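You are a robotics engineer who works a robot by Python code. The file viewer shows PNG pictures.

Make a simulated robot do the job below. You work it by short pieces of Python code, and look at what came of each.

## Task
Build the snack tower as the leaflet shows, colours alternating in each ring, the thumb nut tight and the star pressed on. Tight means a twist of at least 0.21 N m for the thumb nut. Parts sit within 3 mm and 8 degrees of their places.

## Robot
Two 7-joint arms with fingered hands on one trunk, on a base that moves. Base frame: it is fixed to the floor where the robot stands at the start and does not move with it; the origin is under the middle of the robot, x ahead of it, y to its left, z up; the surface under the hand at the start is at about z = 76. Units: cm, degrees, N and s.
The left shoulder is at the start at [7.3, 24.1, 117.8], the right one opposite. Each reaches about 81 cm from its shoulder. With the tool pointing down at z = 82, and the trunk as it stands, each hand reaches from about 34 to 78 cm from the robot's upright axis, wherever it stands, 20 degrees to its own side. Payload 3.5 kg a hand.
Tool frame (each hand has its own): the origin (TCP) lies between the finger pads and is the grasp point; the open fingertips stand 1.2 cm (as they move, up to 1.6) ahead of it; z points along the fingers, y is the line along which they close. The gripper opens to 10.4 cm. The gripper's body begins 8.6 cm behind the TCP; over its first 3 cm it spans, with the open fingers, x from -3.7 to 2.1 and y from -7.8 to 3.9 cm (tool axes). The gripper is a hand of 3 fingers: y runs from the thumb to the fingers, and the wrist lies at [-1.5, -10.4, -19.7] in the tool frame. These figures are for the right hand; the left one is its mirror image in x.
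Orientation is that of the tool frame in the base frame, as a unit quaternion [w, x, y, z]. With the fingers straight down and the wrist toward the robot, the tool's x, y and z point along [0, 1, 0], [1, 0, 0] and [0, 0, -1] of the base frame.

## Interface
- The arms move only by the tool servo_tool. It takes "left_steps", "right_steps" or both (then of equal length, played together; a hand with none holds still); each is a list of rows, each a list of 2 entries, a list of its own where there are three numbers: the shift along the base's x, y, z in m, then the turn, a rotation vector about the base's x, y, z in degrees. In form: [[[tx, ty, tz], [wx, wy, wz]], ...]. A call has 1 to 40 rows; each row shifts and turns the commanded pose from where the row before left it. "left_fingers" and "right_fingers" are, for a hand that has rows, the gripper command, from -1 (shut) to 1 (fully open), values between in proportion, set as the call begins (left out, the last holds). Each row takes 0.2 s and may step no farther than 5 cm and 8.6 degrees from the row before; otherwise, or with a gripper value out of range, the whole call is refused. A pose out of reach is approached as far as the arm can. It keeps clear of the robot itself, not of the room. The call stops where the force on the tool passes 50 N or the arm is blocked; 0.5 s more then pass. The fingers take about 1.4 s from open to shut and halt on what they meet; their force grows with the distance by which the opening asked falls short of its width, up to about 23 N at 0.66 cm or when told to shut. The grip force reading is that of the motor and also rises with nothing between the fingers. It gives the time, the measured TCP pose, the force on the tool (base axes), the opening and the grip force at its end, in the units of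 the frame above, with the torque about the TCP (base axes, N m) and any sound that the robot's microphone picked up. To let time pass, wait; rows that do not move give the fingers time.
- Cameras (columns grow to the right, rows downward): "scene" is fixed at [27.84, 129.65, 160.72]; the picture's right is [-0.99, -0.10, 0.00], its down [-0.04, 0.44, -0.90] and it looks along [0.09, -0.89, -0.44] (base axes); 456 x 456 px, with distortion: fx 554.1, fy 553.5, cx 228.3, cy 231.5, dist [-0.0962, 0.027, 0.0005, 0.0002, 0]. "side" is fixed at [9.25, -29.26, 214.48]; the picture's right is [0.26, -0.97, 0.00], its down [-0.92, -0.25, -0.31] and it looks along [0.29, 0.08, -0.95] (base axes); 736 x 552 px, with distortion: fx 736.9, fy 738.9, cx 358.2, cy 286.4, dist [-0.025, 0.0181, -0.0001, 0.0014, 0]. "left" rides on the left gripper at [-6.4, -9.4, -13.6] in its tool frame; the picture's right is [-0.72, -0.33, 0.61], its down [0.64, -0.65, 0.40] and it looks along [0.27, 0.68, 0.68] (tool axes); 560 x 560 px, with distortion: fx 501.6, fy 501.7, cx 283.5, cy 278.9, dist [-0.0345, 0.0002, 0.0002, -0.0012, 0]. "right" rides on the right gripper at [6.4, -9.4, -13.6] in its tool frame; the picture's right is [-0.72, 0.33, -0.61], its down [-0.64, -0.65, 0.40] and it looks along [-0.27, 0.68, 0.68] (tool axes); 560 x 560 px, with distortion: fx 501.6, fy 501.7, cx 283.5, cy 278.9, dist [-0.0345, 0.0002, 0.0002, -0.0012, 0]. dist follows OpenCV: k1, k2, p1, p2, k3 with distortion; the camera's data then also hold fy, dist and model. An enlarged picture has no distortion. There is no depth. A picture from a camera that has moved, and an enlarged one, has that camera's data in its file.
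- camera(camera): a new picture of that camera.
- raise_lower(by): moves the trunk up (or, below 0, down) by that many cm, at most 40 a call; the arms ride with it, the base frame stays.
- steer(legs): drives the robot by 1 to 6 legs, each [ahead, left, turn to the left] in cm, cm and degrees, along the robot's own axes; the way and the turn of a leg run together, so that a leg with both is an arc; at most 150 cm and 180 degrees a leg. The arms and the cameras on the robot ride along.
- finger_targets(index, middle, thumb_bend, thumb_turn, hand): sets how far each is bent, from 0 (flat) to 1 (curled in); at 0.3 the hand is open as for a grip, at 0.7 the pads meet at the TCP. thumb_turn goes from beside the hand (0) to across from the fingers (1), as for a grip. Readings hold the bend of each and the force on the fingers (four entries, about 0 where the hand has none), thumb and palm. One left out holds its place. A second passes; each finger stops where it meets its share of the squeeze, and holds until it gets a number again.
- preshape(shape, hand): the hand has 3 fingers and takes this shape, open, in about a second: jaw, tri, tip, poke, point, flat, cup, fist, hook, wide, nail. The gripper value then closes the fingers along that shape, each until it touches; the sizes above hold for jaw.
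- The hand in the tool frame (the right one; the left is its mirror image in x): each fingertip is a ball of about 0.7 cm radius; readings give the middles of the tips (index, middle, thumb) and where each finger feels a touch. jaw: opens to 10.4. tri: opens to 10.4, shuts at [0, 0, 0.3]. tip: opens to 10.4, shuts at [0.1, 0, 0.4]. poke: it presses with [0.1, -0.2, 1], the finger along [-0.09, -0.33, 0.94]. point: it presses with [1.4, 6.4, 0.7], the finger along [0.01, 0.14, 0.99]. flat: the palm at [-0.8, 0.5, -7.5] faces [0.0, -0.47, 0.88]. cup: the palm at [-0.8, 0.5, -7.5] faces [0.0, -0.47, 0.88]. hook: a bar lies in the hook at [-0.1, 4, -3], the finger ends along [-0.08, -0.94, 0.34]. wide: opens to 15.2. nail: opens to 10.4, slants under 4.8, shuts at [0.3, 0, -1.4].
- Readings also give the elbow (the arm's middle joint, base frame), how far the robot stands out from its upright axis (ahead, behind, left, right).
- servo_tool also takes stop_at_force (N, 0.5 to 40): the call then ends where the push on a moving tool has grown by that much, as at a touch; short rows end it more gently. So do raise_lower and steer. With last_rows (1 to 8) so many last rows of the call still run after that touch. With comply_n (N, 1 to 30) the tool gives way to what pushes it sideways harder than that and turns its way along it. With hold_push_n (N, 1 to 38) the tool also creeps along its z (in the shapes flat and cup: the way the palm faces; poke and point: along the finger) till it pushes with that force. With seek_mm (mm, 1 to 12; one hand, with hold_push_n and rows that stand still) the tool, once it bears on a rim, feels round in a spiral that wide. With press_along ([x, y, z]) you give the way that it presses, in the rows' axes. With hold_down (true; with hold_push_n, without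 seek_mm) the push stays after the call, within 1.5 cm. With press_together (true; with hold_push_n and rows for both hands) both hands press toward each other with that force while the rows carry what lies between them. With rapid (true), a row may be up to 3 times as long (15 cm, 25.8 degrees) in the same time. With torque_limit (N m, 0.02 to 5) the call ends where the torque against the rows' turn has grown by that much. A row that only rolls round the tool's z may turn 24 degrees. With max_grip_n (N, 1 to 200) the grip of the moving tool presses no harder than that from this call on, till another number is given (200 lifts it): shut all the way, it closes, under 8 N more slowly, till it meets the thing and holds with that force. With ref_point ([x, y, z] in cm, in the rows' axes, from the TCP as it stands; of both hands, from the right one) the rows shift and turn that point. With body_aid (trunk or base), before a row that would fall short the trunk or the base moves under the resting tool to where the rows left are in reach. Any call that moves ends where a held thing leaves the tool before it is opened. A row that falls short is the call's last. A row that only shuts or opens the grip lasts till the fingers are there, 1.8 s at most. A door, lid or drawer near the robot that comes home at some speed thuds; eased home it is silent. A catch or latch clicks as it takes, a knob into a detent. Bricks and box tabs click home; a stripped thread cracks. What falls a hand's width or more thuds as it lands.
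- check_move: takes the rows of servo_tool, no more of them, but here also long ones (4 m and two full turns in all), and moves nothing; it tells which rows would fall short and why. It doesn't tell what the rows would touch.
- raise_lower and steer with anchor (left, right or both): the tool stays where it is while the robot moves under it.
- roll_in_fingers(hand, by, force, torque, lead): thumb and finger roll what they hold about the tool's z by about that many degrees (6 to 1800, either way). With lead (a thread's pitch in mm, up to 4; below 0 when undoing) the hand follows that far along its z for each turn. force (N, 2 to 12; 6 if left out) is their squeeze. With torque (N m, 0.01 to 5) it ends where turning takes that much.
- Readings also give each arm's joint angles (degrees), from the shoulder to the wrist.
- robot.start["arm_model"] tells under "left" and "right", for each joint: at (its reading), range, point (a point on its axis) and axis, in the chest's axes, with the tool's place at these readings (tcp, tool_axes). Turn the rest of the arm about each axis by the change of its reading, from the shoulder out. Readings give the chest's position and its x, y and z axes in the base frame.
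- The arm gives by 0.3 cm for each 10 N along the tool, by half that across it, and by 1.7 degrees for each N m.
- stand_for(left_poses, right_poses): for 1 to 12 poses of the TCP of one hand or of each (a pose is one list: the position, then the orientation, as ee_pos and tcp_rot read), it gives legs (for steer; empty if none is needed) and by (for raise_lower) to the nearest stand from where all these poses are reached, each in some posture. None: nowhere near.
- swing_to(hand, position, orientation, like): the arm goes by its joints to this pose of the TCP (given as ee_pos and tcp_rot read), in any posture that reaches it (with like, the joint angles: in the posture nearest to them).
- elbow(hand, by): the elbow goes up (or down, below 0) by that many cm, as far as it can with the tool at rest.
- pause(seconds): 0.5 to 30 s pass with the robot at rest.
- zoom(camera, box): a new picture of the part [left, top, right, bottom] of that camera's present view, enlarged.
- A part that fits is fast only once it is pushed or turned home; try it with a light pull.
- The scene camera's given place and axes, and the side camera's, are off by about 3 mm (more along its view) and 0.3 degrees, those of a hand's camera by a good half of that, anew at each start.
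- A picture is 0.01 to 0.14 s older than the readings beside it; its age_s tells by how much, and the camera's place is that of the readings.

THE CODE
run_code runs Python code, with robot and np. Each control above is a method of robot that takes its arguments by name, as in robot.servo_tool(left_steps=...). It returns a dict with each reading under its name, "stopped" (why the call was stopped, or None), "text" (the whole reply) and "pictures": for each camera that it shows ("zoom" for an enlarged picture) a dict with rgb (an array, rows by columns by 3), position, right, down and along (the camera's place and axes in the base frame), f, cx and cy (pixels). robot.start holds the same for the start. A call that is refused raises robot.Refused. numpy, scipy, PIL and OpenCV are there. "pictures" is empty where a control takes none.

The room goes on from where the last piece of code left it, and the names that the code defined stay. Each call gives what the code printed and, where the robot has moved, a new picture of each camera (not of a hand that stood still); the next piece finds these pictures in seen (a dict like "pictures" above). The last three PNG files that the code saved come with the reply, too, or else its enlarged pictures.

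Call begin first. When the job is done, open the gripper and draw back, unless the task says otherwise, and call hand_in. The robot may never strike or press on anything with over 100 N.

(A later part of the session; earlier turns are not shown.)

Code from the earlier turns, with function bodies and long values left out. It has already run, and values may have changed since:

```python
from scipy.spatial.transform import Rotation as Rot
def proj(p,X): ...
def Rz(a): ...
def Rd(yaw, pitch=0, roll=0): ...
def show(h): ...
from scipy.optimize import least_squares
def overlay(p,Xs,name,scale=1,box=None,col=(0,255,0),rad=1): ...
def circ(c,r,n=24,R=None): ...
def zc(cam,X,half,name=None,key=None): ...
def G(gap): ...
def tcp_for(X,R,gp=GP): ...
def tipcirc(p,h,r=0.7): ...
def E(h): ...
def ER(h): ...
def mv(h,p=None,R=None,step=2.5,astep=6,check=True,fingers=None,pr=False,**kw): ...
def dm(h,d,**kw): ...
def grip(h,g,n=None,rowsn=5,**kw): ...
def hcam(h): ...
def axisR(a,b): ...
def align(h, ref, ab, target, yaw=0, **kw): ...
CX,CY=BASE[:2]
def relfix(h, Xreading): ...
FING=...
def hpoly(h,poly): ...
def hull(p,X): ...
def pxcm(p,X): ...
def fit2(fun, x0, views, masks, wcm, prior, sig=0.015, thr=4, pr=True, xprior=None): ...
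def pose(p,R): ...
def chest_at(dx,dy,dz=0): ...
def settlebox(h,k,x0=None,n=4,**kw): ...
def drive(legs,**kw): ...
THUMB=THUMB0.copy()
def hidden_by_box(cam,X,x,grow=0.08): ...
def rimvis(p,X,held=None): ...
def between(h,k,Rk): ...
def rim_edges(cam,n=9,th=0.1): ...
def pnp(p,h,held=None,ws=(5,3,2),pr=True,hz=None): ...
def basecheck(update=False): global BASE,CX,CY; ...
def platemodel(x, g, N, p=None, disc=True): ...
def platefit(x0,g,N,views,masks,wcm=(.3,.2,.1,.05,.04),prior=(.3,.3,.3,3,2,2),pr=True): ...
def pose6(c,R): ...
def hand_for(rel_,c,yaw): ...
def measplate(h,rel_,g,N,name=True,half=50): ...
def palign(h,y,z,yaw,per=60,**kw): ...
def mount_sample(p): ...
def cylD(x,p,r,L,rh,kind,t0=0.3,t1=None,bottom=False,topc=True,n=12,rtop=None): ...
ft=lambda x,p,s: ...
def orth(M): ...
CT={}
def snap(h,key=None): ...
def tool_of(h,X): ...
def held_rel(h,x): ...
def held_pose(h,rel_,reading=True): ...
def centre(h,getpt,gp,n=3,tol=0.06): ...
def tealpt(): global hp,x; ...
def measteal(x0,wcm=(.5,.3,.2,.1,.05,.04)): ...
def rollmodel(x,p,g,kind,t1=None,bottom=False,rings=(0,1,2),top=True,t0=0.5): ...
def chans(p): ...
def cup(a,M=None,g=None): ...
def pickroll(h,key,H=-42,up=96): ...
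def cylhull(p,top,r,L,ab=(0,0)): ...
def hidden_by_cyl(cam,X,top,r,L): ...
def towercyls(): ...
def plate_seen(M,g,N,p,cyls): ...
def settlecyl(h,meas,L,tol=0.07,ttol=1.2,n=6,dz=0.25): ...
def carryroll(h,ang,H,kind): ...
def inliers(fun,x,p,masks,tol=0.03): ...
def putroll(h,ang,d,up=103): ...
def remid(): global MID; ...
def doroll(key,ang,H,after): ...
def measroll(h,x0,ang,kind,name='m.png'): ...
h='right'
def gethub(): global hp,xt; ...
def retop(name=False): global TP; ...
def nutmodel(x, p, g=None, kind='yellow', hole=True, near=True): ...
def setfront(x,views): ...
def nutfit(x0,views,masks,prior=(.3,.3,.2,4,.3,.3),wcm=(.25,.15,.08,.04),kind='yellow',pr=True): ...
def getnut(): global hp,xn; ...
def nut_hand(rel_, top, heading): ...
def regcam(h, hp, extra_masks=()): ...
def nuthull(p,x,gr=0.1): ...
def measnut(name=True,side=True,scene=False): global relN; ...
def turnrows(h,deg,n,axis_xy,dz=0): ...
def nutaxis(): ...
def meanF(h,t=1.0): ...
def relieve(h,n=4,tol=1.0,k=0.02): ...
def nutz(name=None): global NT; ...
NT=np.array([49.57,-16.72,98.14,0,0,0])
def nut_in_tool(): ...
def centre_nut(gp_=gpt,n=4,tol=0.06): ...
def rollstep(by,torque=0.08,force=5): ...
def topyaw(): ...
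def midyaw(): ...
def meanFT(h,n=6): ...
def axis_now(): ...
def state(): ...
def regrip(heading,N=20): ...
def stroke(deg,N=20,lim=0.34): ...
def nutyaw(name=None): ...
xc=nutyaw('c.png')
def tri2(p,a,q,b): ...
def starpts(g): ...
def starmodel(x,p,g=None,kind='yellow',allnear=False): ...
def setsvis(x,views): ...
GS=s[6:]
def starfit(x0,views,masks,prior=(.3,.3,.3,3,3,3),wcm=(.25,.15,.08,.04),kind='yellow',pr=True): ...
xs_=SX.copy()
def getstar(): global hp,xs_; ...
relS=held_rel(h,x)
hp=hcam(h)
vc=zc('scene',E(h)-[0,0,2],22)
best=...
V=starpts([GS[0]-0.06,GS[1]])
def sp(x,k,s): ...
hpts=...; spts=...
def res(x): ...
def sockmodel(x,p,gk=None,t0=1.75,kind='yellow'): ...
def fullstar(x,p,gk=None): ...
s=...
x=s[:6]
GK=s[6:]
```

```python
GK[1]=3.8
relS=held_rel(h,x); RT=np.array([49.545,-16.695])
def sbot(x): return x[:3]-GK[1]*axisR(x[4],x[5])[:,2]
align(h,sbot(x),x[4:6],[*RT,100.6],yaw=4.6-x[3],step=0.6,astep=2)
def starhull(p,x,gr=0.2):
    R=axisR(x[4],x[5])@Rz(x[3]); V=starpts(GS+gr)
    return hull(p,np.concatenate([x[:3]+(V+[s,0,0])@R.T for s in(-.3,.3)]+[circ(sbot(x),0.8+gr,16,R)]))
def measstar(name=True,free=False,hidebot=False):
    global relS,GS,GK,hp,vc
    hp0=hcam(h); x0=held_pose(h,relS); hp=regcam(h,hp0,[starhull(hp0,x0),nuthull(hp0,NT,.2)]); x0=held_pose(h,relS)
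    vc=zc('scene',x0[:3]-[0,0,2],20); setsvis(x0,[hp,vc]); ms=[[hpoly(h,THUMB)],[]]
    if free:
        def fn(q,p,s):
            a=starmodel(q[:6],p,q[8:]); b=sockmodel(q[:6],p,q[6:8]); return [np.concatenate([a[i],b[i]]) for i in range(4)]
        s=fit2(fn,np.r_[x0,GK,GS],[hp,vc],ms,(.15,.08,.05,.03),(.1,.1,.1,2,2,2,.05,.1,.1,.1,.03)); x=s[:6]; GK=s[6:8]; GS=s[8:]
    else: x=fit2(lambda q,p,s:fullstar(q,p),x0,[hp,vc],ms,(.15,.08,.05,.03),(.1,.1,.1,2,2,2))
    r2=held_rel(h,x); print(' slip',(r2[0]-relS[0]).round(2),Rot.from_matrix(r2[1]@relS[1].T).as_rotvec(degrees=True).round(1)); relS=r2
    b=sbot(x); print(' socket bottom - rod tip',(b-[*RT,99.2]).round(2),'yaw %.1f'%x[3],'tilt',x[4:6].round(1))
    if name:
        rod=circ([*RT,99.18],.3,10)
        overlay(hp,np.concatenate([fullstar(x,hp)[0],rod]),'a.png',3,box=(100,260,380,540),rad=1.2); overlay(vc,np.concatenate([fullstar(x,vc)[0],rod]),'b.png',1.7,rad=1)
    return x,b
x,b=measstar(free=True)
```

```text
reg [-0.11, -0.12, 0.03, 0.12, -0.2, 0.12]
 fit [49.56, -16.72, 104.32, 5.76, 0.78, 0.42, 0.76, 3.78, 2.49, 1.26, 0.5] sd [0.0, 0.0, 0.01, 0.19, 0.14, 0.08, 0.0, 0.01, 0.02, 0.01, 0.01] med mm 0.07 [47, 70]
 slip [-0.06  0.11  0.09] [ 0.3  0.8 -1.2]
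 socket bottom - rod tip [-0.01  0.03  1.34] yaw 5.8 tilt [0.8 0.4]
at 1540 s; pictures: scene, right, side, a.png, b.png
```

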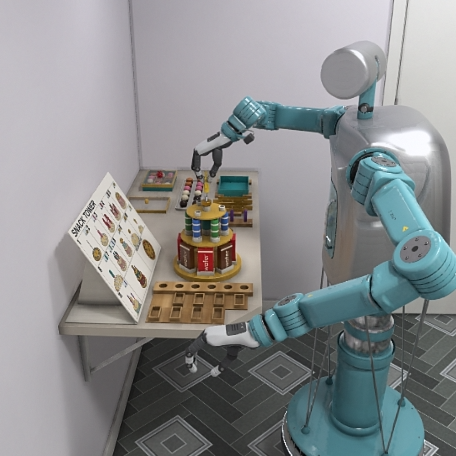

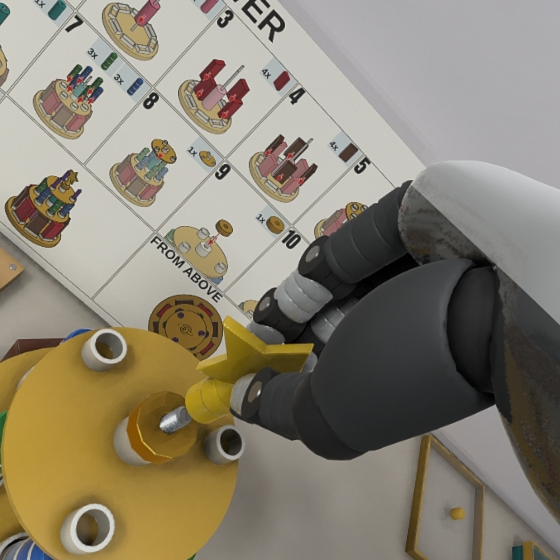

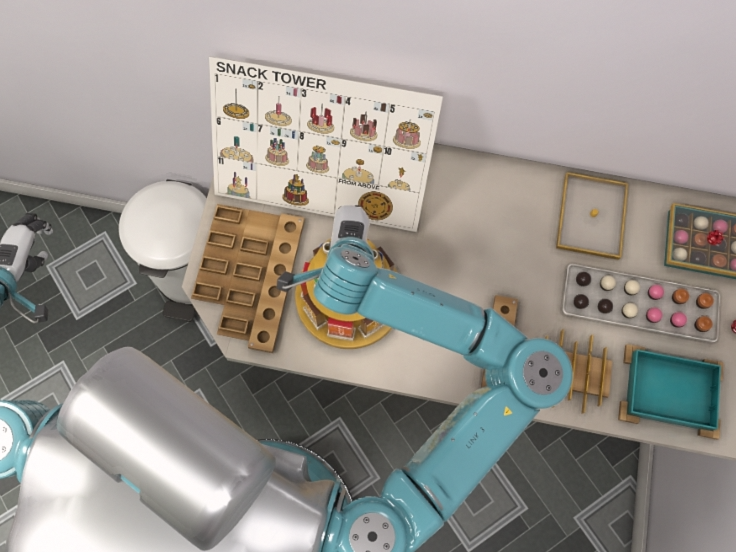

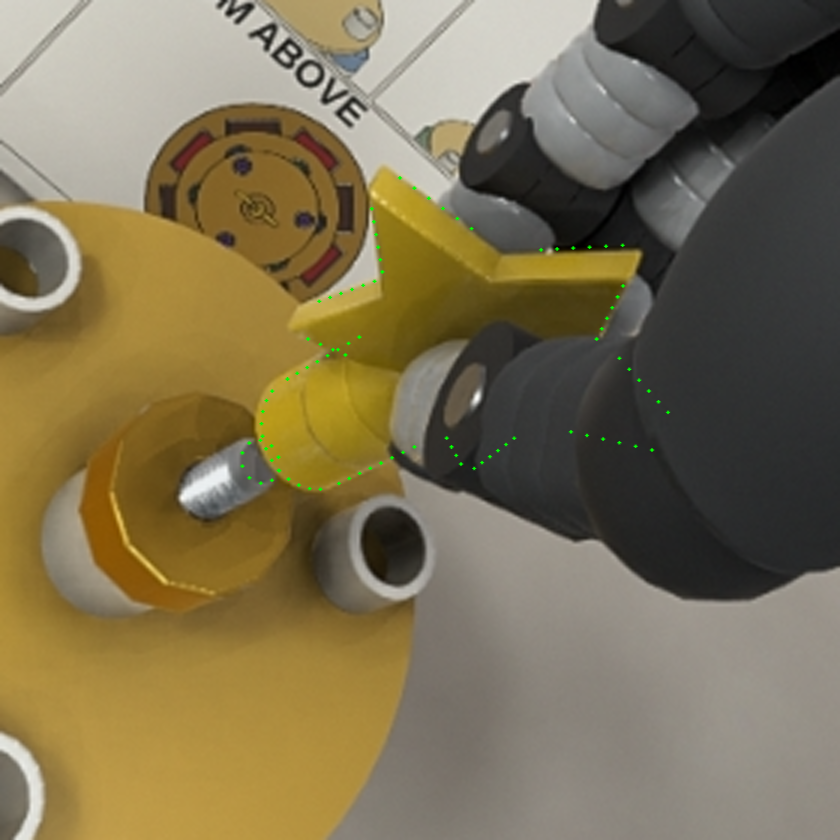

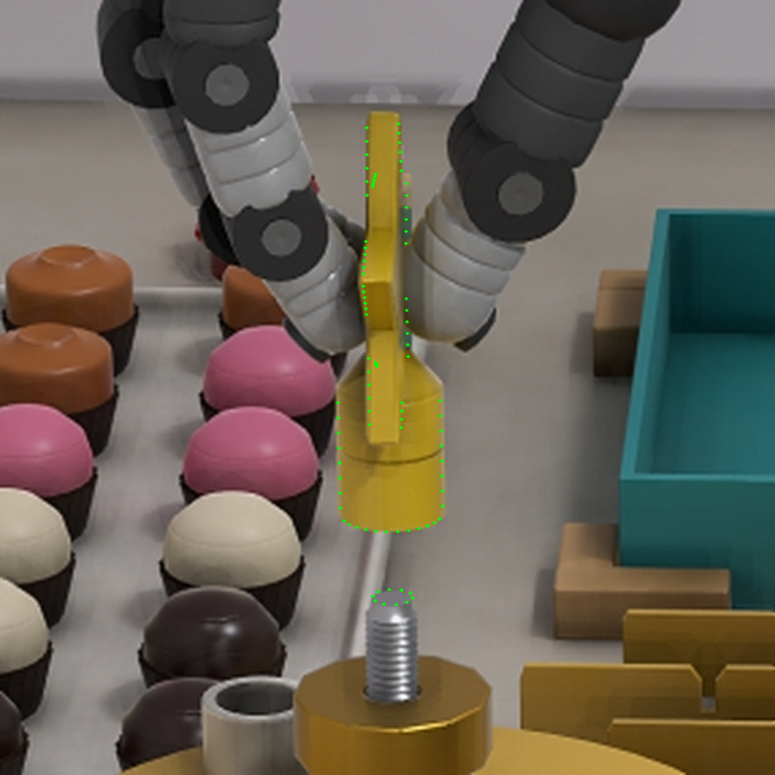

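```python
align(h,b,x[4:6]*0.7,[*RT,99.45],yaw=(4.6-x[3])*0.8,step=0.25,check=False)
x,b=measstar(False)
for i in range(3):
    if np.linalg.norm(b[:2]-RT)<0.07: break
    dm(h,[*(RT-b[:2])*0.6,0],check=False); x,b=measstar(False)
r=dm(h,[0,0,-(b[2]-97.7)],step=0.06,stop_at_force=3,check=False); print(meanF(h))
x,b=measstar()
```

```text
reg [0.05, -0.14, -0.01, 0.15, -0.23, 0.12]
 fit [49.52, -16.73, 103.32, 6.79, 0.74, 0.42] sd [0.0, 0.0, 0.01, 0.11, 0.1, 0.08] med mm 0.09 [48, 64]
 slip [0.   0.01 0.01] [ 0.3  0.6 -1.9]
 socket bottom - rod tip [-0.06  0.01  0.35] yaw 6.8 tilt [0.7 0.4]
  > heard: snap
  STOP: stopped in row 30 (right hand): the force on the tool changed by as much as was asked; the commanded pose now lies on the row's line, as far along as the tool got F [0.7, -0.2, 2.2]
(array([ 0.78, -0.32,  2.12]), array([-0.01, -0.03,  0.01]))
  reg [0.07, 0.01, 0.01, 0.12, -0.17, 0.09]
 fit [49.63, -16.65, 101.86, 6.74, 1.03, 1.34] sd [0.0, 0.0, 0.01, 0.11, 0.1, 0.09] med mm 0.09 [43, 67]
 slip [ 0.03  0.02 -0.07] [0.9 0.4 0.1]
 socket bottom - rod tip [-0.01  0.11 -1.12] yaw 6.7 tilt [1.  1.3]
at 1550 s; pictures: scene, right, side, a.png, b.png
```

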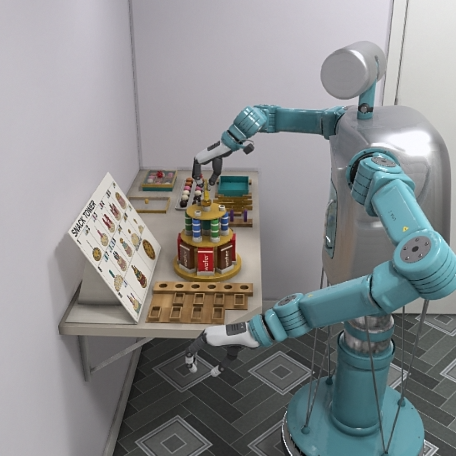

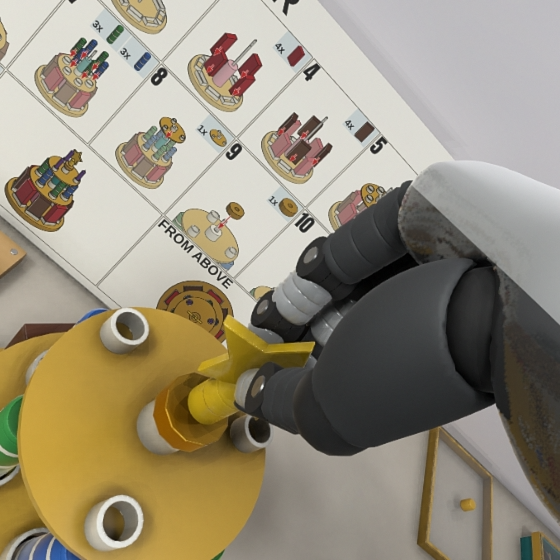

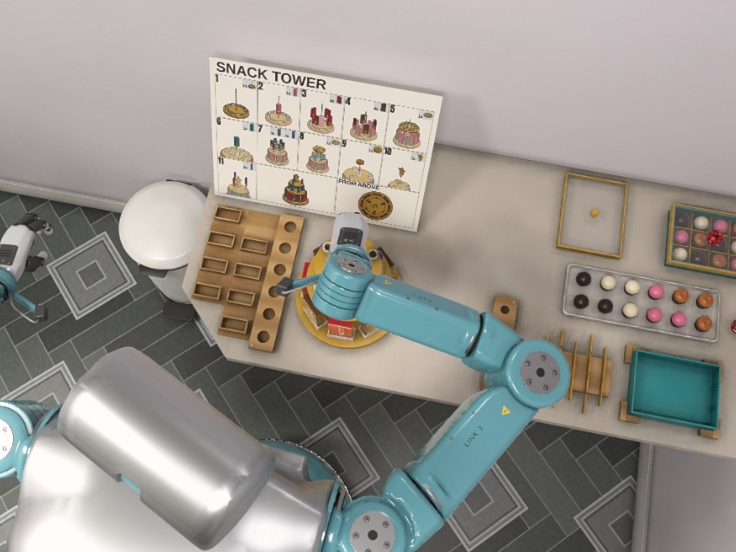

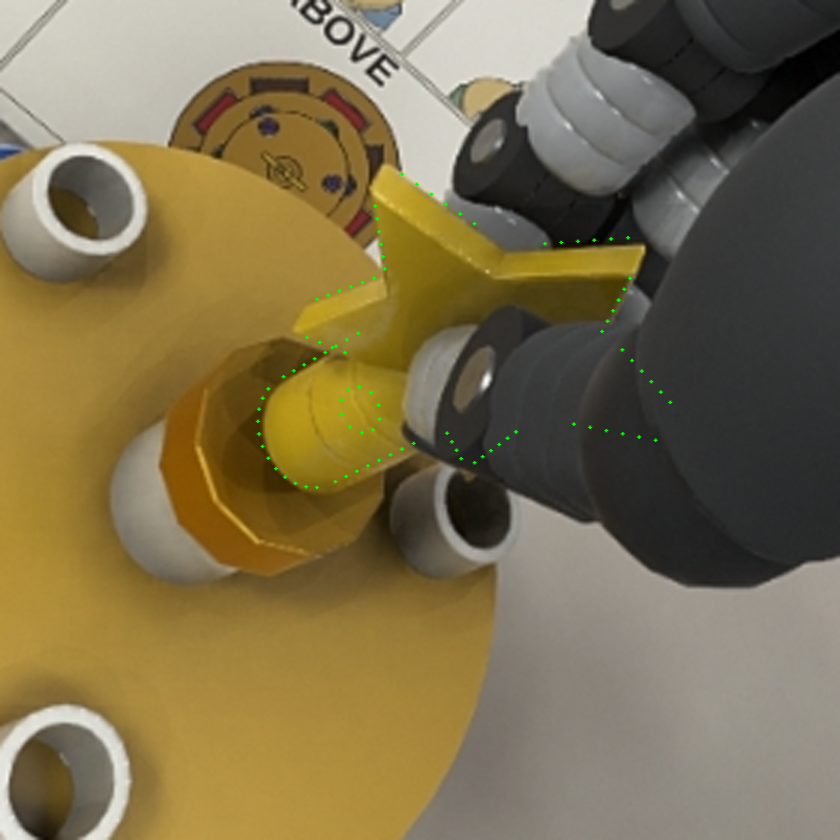

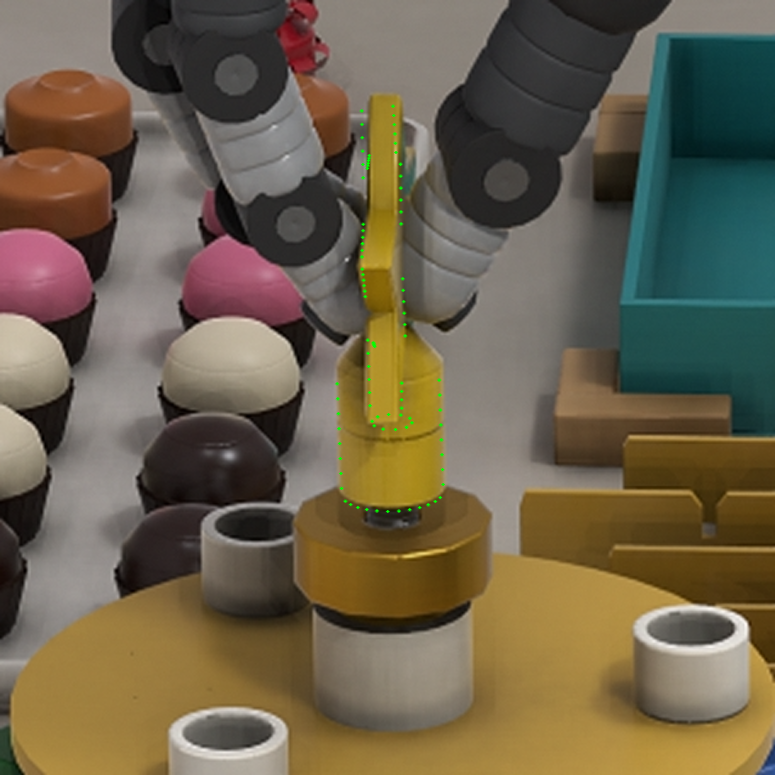

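```python
grip(h,-1,20,3)
z0=E(h)[2]; r=dm(h,[0,0,-0.7],step=0.05,stop_at_force=9,check=False); print(E(h)[2]-z0,meanF(h)); x,b=measstar(False)
F,T=meanF(h,0.5)
r=dm(h,[0,0,1.0],step=0.05,stop_at_force=max(F[2],0)+4,check=False); print(E(h)[2]-z0,meanF(h)); x,b=measstar()
```

```text
gap 0.16 grip 19.8 ff [8.0, 7.1, 0.1, 0.0, 14.9, 0.1] tips [[0.84, 0.58, 0.15], [-1.14, 0.43, 0.38], [-0.11, -0.37, 0.2]] F [0.1, 1.1, 0.8]
  STOP: stopped in row 11 (right hand): the force on the tool changed by as much as was asked; the commanded pose now lies on the row's line, as far along as the tool got F [-0.5, 0.9, 1.8]
-0.04000000000000625 (array([2.58, 1.01, 2.08]), array([ 0.02, -0.01, -0.05]))
  reg [-0.06, -0.17, 0.06, 0.16, -0.12, 0.14]
 fit [49.63, -16.66, 101.85, 6.7, 0.91, 1.26] sd [0.0, 0.01, 0.01, 0.11, 0.11, 0.09] med mm 0.10 [44, 65]
 slip [ 0.02 -0.01 -0.03] [-0.1 -0.2  0.1]
 socket bottom - rod tip [-0.    0.1  -1.13] yaw 6.7 tilt [0.9 1.3]
  STOP: stopped in row 10 (right hand): the force on the tool changed by as much as was asked; the commanded pose now lies on the row's line, as far along as the tool got F [1.7, 1.7, -0.9]
-0.04000000000000625 (array([ 2.39,  2.6 , -1.97]), array([ 0.01, -0.03,  0.03]))
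  reg [0.14, 0.03, -0.04, 0.22, -0.16, 0.06]
 fit [49.62, -16.65, 101.86, 6.63, 1.04, 1.15] sd [0.0, 0.0, 0.01, 0.12, 0.1, 0.09] med mm 0.09 [42, 68]
 slip [-0.08 -0.04  0.04] [-0.3  0.1  0.3]
 socket bottom - rod tip [-0.    0.11 -1.11] yaw 6.6 tilt [1.  1.1]
at 1560 s; pictures: scene, side, a.png, b.png
```

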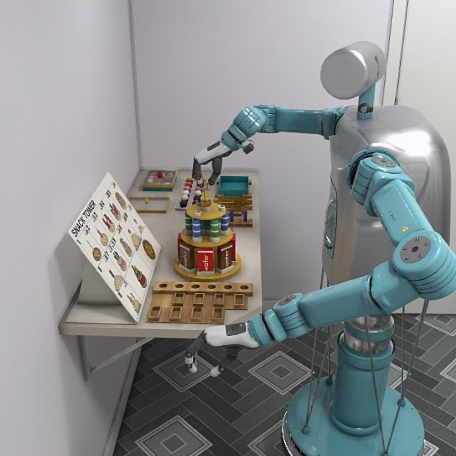

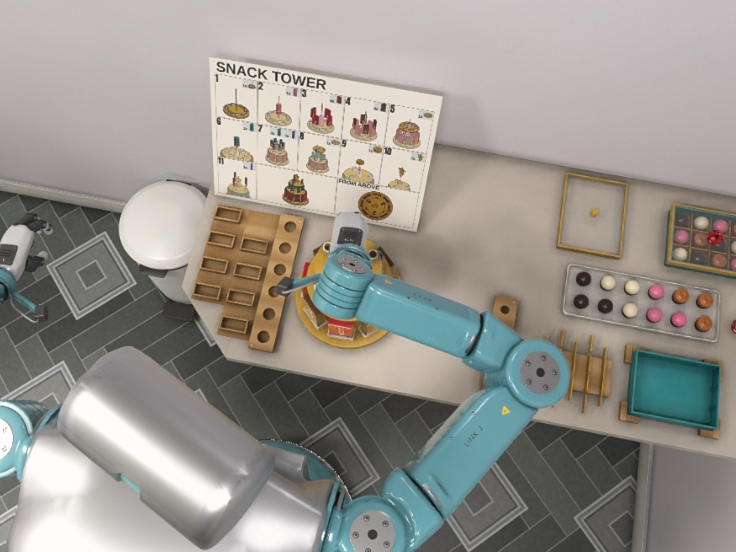

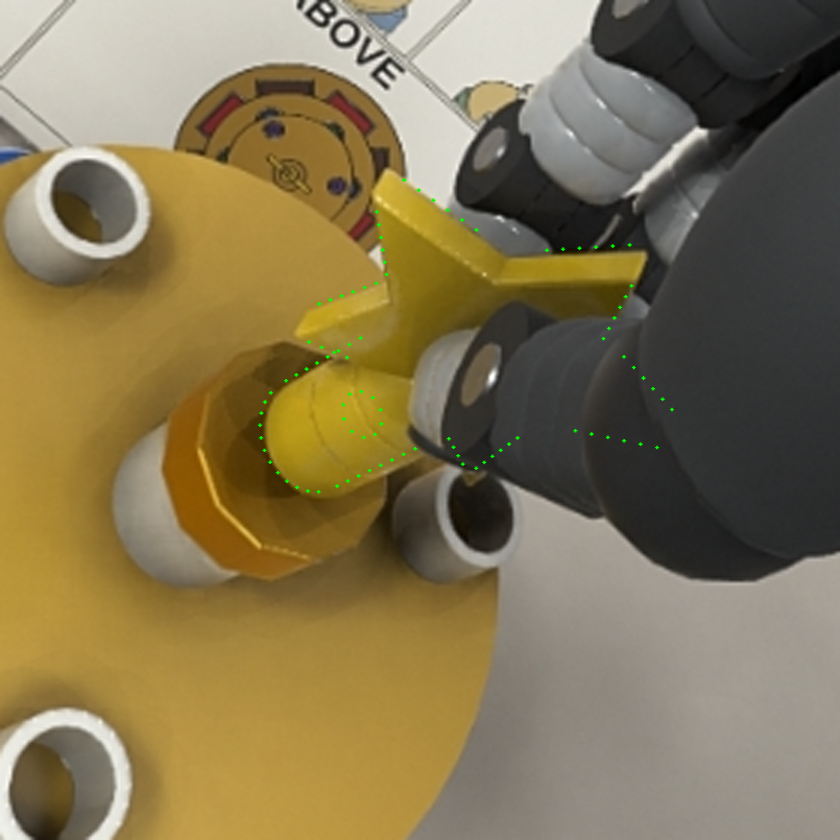

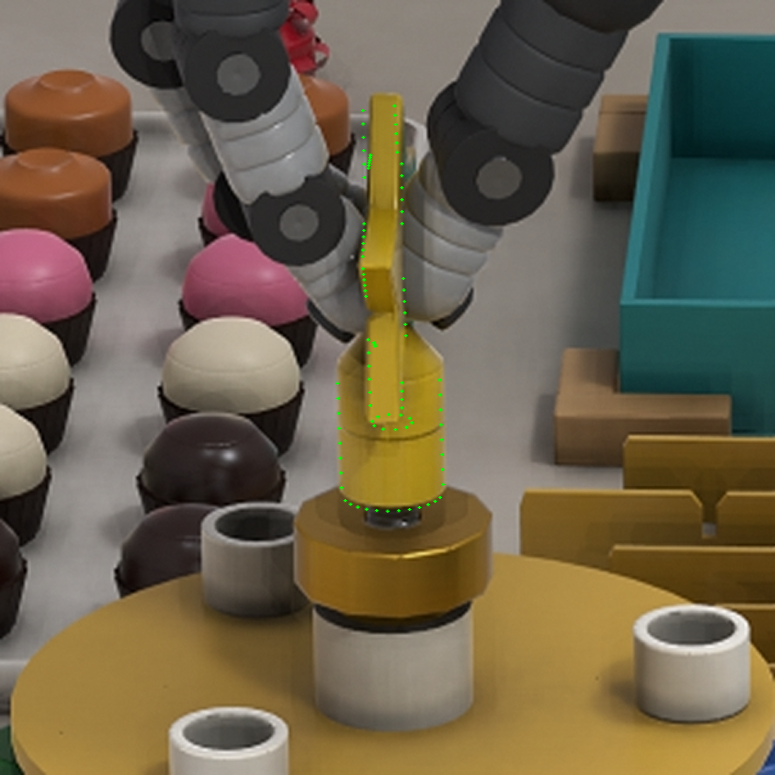

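```python
grip(h,G(2.6),200,5)
r=dm(h,[0,0,4.6],step=0.5,stop_at_force=2.5); assert not r['stopped']
mv(h,[48,-32,106.5],Rd(4)); mv(h,[44,-56,103],Rd(4)); basecheck(); retop()
vs=[zc('side',[CX,CY,101],24),zc('scene',[CX,CY,100.5],20)]
x0=np.array([*RT,101.86,6,0,0]); setsvis(x0,vs)
STARX=fit2(lambda q,p,s:(starmodel(q,p,kind='any') if p is vs[0] else fullstar(q,p)),x0,vs,[[],[]],(.15,.08,.05,.03),(.1,.1,.1,2,2,2))
overlay(vs[0],starmodel(STARX,vs[0])[0],'a.png',1,rad=1)
vS=zc('side',[45,-47.2,80],42,'b.png'); vC=zc('scene',[45,-47.2,80],28,'c.png')
```

```text
gap 2.53 grip 0.1 ff [0.0, 0.0, 0.0, 0.0, 0.0, 0.0] tips [[0.79, 2.04, 0.44], [-0.94, 1.98, 0.42], [0.01, -2.06, 0.32]] F [-0.1, 0.6, 0.6]
 base check: shift [-0.014, -0.013, -0.075] n 34 of 34 med px 0.12
 fit [49.56, -16.69, 94.36, -174.59, -0.05, -0.07] sd [0.0, 0.0, 0.0, 0.03, 0.03, 0.04] med mm 0.08 [148, 141]
 fit [49.55, -16.74, 101.79, 3.5, -1.19, -0.25] sd [0.0, 0.01, 0.01, 0.11, 0.22, 0.08] med mm 0.09 [37, 69]
at 1572 s; pictures: scene, right, side, a.png, b.png, c.png
```

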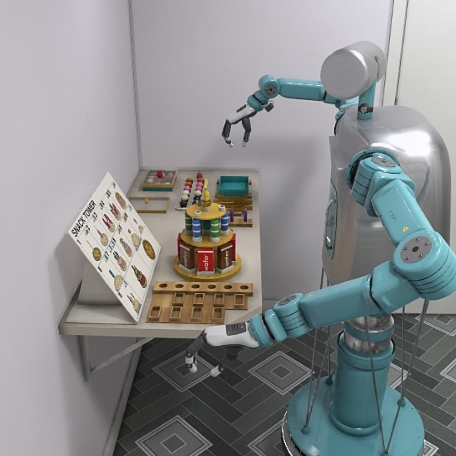

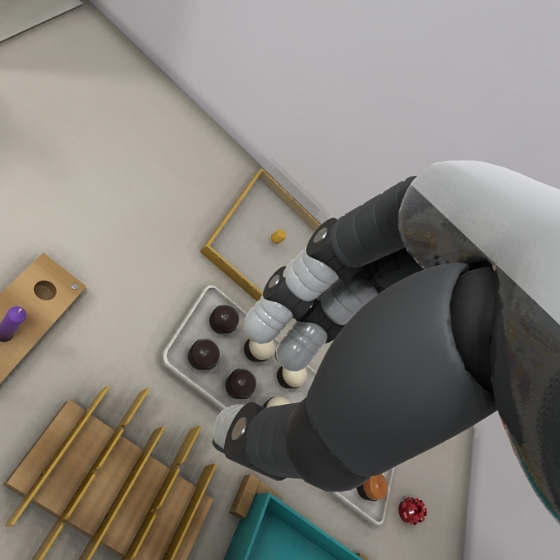

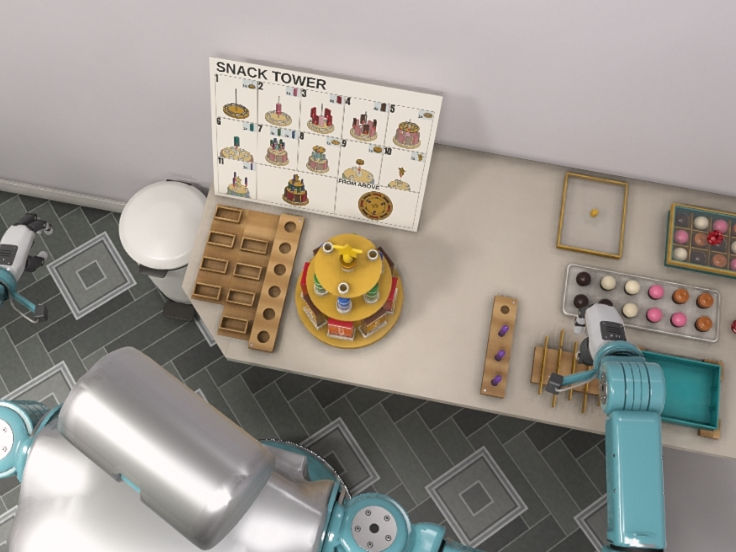

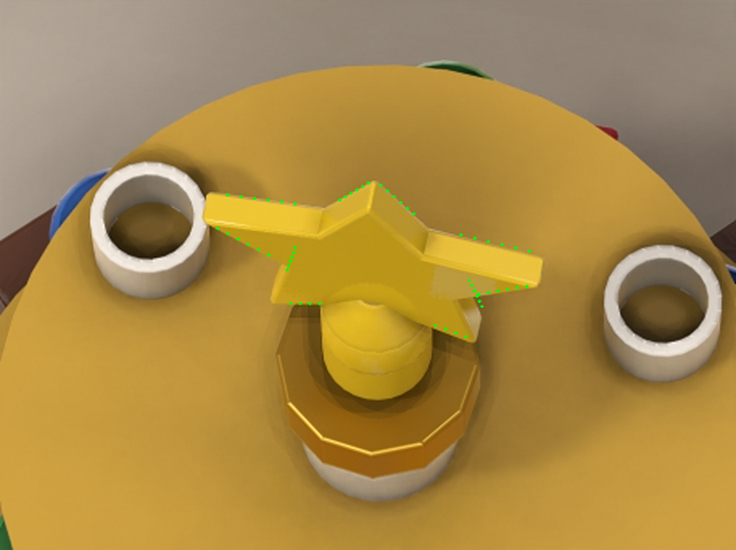

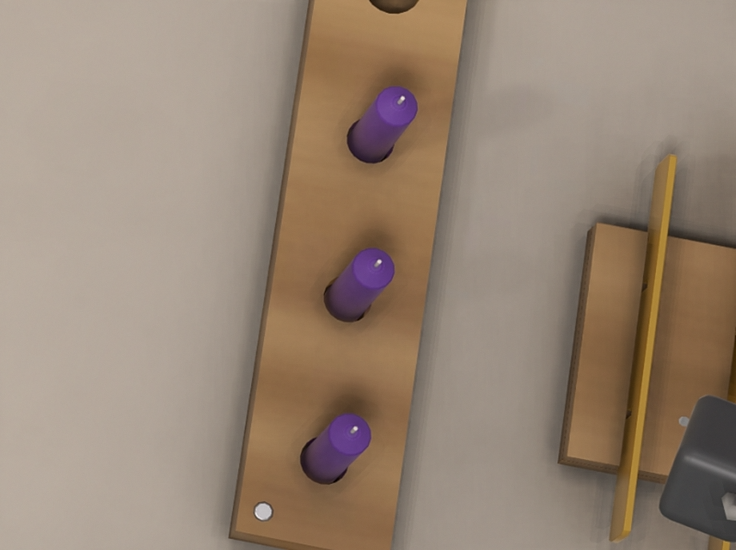

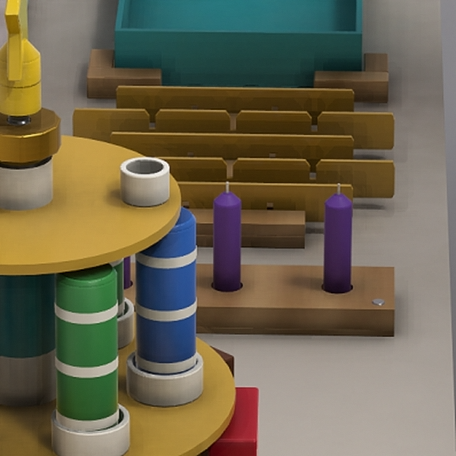

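```python
from scipy.spatial import ConvexHull
GC=np.array([0.57,0.42,0.2,4.9])  # radius, cone height, cone top radius, length below the shoulder
def silh(x,p,g,tmax,bottom=False):
    # body-fixed silhouette samples: (angle, level kind, param)
    R=axisR(x[3],x[4]); A=np.radians(np.arange(0,360,3.)); lv=[('b',t) for t in np.r_[0,np.linspace(0.25,tmax,12)]]+[('c',s) for s in(.35,.7,1)]
    if bottom: lv.append(('e',0))
    L=[(a,)+l for l in lv for a in A]; X=cpts(x,g,L); uv=proj(p,X); sc=pxcm(p,np.array(x[:3]))
    Hh=ConvexHull(uv); dist=uv@Hh.equations[:,:2].T+Hh.equations[:,2]; j=dist.argmax(1); dmax=dist.max(1)
    out=[]; rt=np.array(p['right']); dn=np.array(p['down']); v=np.array(p['position'])-x[:3]; v-=R[:,2]*(v@R[:,2]); av=np.arctan2(*(v@R)[[1,0]])
    for li,l in enumerate(lv):
        idx=np.arange(li*len(A),(li+1)*len(A)); on=idx[dmax[idx]>-0.004*sc]
        arc=(l==('b',0)) or l==('c',1) or l[0]=='e'
        if not arc:
            side=np.sin(A-av); on=[idx[side*sg>0][dmax[idx][side*sg>0].argmax()] for sg in(-1,1)]; on=[i for i in on if dmax[i]>-0.006*sc]
            if l[0]=='b' and l[1]==tmax and not bottom: continue
        else: on=on[::5]
        for i in on:
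            n=Hh.equations[j[i],:2]; N=n[0]*rt+n[1]*dn; ry=X[i]-np.array(p['position']); ry/=np.linalg.norm(ry); N-=ry*(N@ry); N/=np.linalg.norm(N)
            out.append((L[i],np.cross(ry,N),-N))
    return out
def cpts(x,g,L):
    R=axisR(x[3],x[4]); o=[]
    for a,k,t in L:
        r,z=(g[0],-t) if k=='b' else (g[0]+(g[2]-g[0])*t,g[1]*t) if k=='c' else (g[0],-g[3])
        o.append([r*np.cos(a),r*np.sin(a),z])
    return np.array(x[:3])+np.array(o)@R.T
def candfit(x0,views,masks,tmax,bottom=False,free=False,prior=(.2,.2,.2,2,2),wcm=(.2,.1,.05,.03),pr=True):
    global GC,CM
    x=np.array(x0,float)
    for it in range(2):
        CM={id(p):silh(x,p,GC,tmax,bottom) for p in views}
        def fn(q,p,s):
            S=CM[id(p)]; return cpts(q[:5],q[5:] if free else GC,[a[0] for a in S]),np.array([a[1] for a in S]),np.array([a[2] for a in S]),['purple']*len(S)
        if free: q=fit2(fn,np.r_[x,GC],views,masks,wcm,(*prior,*free),pr=pr and it==1); x=q[:5]; GC=q[5:]
        else: x=fit2(fn,x,views,masks,wcm if it==0 else wcm[-2:],prior,pr=pr and it==1,xprior=x0)
    return x
def cshow(x,p): return np.concatenate([cpts(x,GC,[a[0] for a in CM[id(p)]]),[x[:3]+0.85*axisR(x[3],x[4])[:,2]]])
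CAND=[np.array([49.81,-46.79,81.3,0,0]),np.array([45.03,-47.16,81.3,0,0]),np.array([40.28,-47.47,81.3,0,0])]
vS=zc('side',[42.6,-47.3,80],26); vC=zc('scene',[42.6,-47.3,80],16)
CAND[2]=candfit(CAND[2],[vS,vC],[[],[]],3.2,free=(.05,.15,.08,.01)); a=cshow(CAND[2],vS); b=cshow(CAND[2],vC)
CAND[1]=candfit(CAND[1],[vS,vC],[[],[]],3.2)
overlay(vS,np.r_[a,cshow(CAND[1],vS)],'a.png',1.2,rad=1); overlay(vC,np.r_[b,cshow(CAND[1],vC)],'b.png',1.7,rad=1)
vS=zc('side',[49.8,-46.8,80],20); CAND[0][2]=CAND[1][2]; CAND[0]=candfit(CAND[0],[vS],[[]],3.2,prior=(.2,.2,.01,2,2))
```

```text
fit [40.22, -47.52, 81.19, 0.6, 0.58, 0.59, 0.33, 0.24, 4.9] sd [0.0, 0.01, 0.01, 0.28, 0.22, 0.0, 0.02, 0.03, 0.01] med mm 0.05 [32, 42]
 fit [45.01, -47.19, 81.2, 0.33, 0.14] sd [0.0, 0.01, 0.01, 0.24, 0.2] med mm 0.06 [34, 42]
 fit [49.81, -46.87, 81.2, 0.48, 0.66] sd [0.01, 0.01, 0.01, 0.81, 1.77] med mm 0.04 [34]
at 1572 s; pictures: a.png, b.png
```

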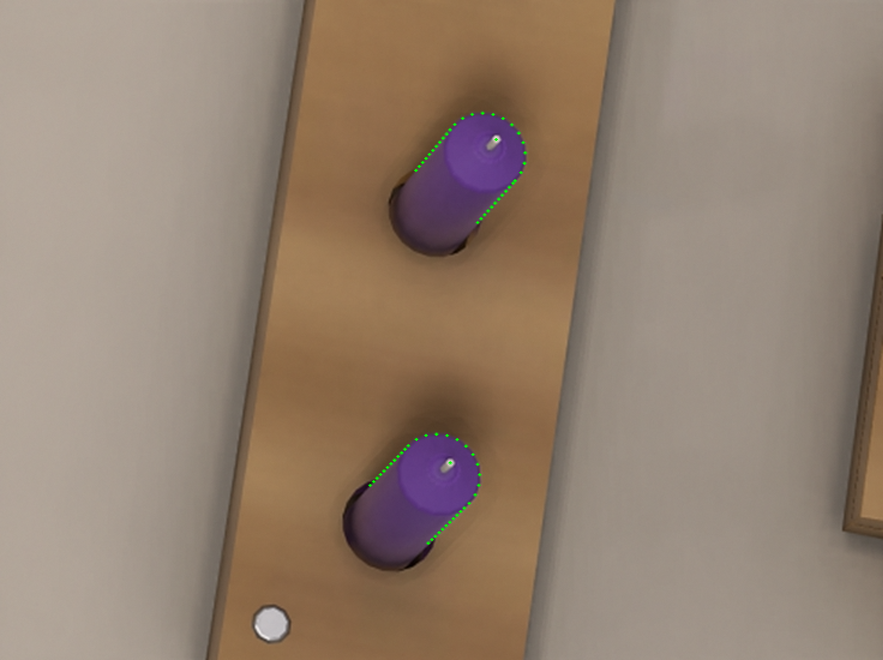

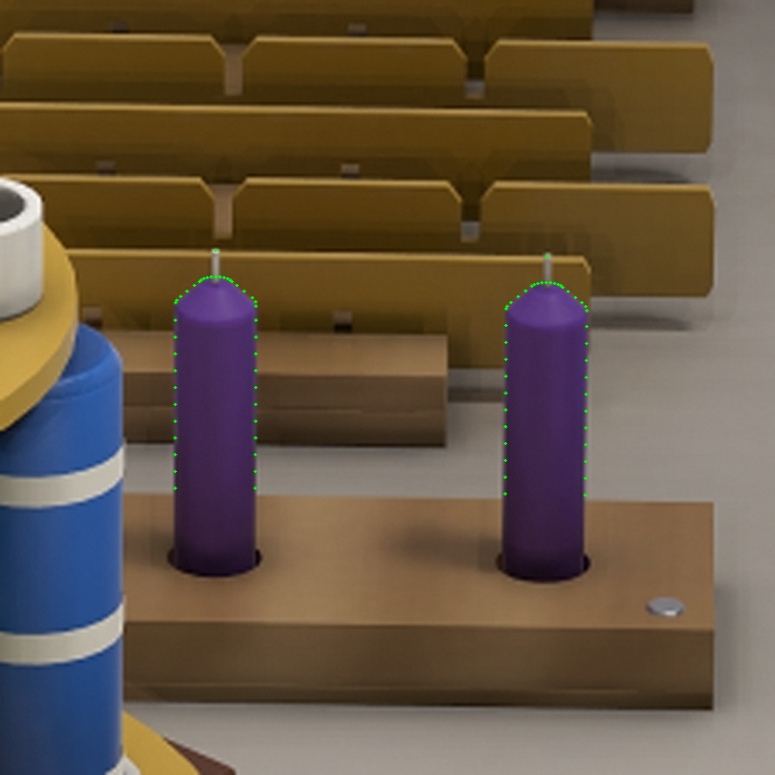

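```python
GC=np.array([0.595,0.36,0.2,4.9]); gpk=np.array([0.03,0.17,0.35]); CD=0.95
def overcand(i,hd,pitch=3):
    global xc,hp
    Rg=Rd(hd,pitch); c=CAND[i][:3]-[0,0,CD]; pg=tcp_for(c,Rg,gpk)
    mv(h,[pg[0],pg[1],max(E(h)[2]-8,90)],Rg,fingers=G(2.4)); mv(h,pg+[0,0,3.0],step=1.5)
    xc=CAND[i].copy()
    def get():
        global xc,hp
        hp=hcam(h); x0=xc.copy(); x0[2:]=CAND[i][2:]; xc=candfit(x0,[hp],[[hpoly(h,THUMB),hpoly(h,FING)]],3.2,prior=(.3,.3,.01,.4,.4),wcm=(.3,.15,.08,.04)); return xc[:3]-[0,0,CD]
    tgt=tcp_for(relfix(h,get()),ER(h),gpk); print(' corr',tgt-pg); assert np.abs(tgt-pg).max()<0.5
    mv(h,tgt+[0,0,2.4],step=1); r=mv(h,tgt+[0,0,0.05],step=0.3,stop_at_force=2.5); assert not r['stopped']
    centre(h,get,gpk,tol=0.08)
    overlay(hp,np.concatenate([cshow(xc,hp),tipcirc(hp,h)]),'a.png',3,box=(100,260,380,540),rad=1.2)
overcand(0,35)
```

```text
fit [49.9, -46.83, 81.2, 0.41, 0.59] sd [0.02, 0.01, 0.01, 0.23, 0.4] med mm 0.05 [23]
 corr [ 0.1  -0.06  0.04]
 fit [49.76, -46.8, 81.2, -0.25, 0.56] sd [0.01, 0.01, 0.01, 0.22, 0.4] med mm 0.07 [27]
 centre err (tool) [ 0.04  0.09 -0.06]
 fit [49.88, -46.76, 81.2, -0.09, 0.59] sd [0.01, 0.01, 0.01, 0.23, 0.4] med mm 0.04 [24]
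 centre err (tool) [-0.07  0.01  0.12]
at 1581 s; pictures: scene, right, side, a.png
```

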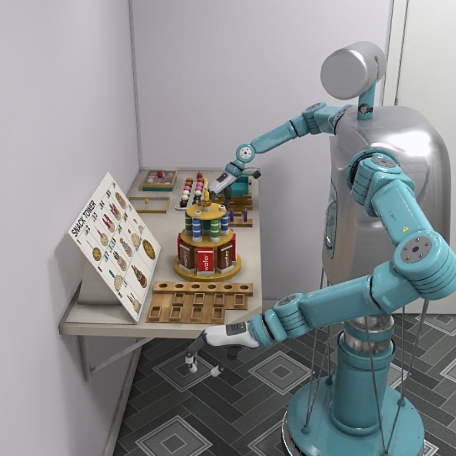

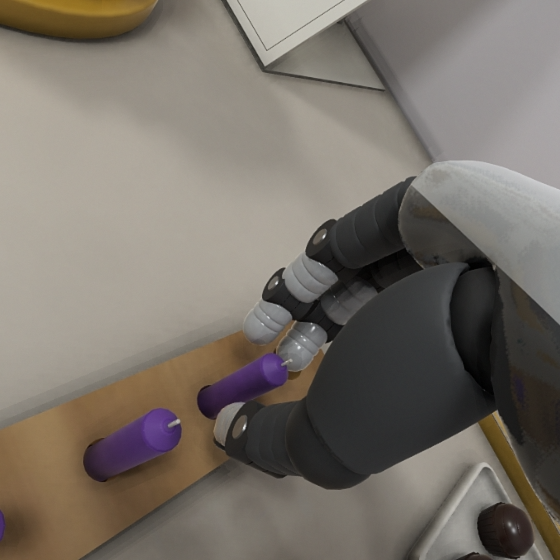

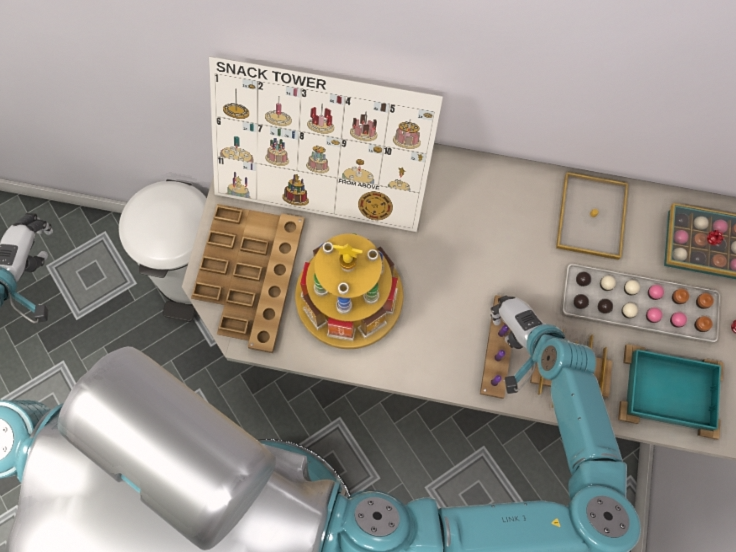

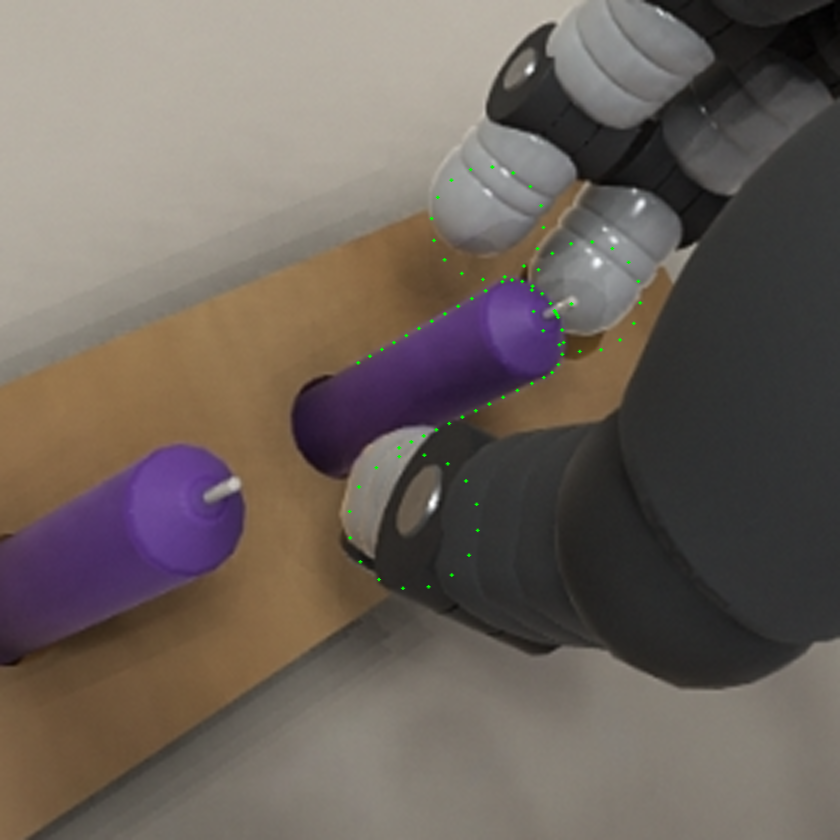

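```python
def x6(x): return np.array([*x[:3],0,x[3],x[4]])
def x5(x): return np.array([*x[:3],x[4],x[5]])
def cheld(): 
    p,R=CT[h]; c=p+R@relC[0]; a=R@relC[1]; s=least_squares(lambda q:axisR(*q)[:,2]-a,[0,0]); return np.r_[c,s.x]
def crel(x): return tool_of(h,x[:3]),CT[h][1].T@axisR(x[3],x[4])[:,2]
def takecand():
    global relC,hp
    grip(h,G(1.4),None,3); grip(h,-1,5,8)
    hp=hcam(h); x=candfit(xc,[hp],[[hpoly(h,THUMB)]],3.2,prior=(.15,.15,.02,3,3),wcm=(.3,.15,.08,.04)); relC=crel(x); print(relC)
    overlay(hp,cshow(x,hp),'a.png',3,box=(100,260,380,540),rad=1.2)
    r=dm(h,[0,0,2.2],step=0.2,stop_at_force=3.5,check=False); show(h); assert not r['stopped']
    hp=hcam(h); x=candfit(cheld(),[hp],[[hpoly(h,THUMB)]],4.6,bottom=True,prior=(.1,.1,.05,3,3),wcm=(.3,.15,.08,.04)); relC=crel(x); print(relC)
    overlay(hp,cshow(x,hp),'b.png',3,box=(100,260,380,540),rad=1.2)
takecand()
```

```text
gap 1.56 grip 0.1 ff [0.1, 0.0, 0.0, 0.0, 0.0, 0.1] tips [[0.8, 1.39, 0.41], [-0.95, 1.39, 0.42], [0.0, -1.48, 0.32]] F [0.1, 1.2, 0.7]
gap 0.32 grip 5.0 ff [2.5, 3.1, 0.0, 0.0, 4.8, 0.0] tips [[0.8, 0.98, 0.45], [-0.88, 0.7, 0.4], [0.11, -1.02, 0.35]] F [0.1, 0.5, -0.7]
 fit [49.91, -46.64, 81.2, -1.99, -0.73] sd [0.03, 0.01, 0.02, 0.47, 2.52] med mm 0.07 [24]
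(array([ 0.04,  0.32, -0.47]), array([ 0.04,  0.07, -1.  ]))
right t 1588.7 pos [ 49.75 -47.03  82.86] yaw 35.1 z [0.044, 0.033, -0.998] F [0.7, 0.1, 0.0] T [0.0, -0.02, -0.02] gap 0.41 grip 4.7 stopped None
 fit [50.09, -46.76, 83.15, 0.49, -0.16] sd [0.05, 0.01, 0.04, 0.13, 0.28] med mm 0.08 [37]
(array([ 0.02,  0.34, -0.46]), array([-0.  ,  0.05, -1.  ]))
at 1589 s; pictures: scene, right, side, a.png, b.png
```

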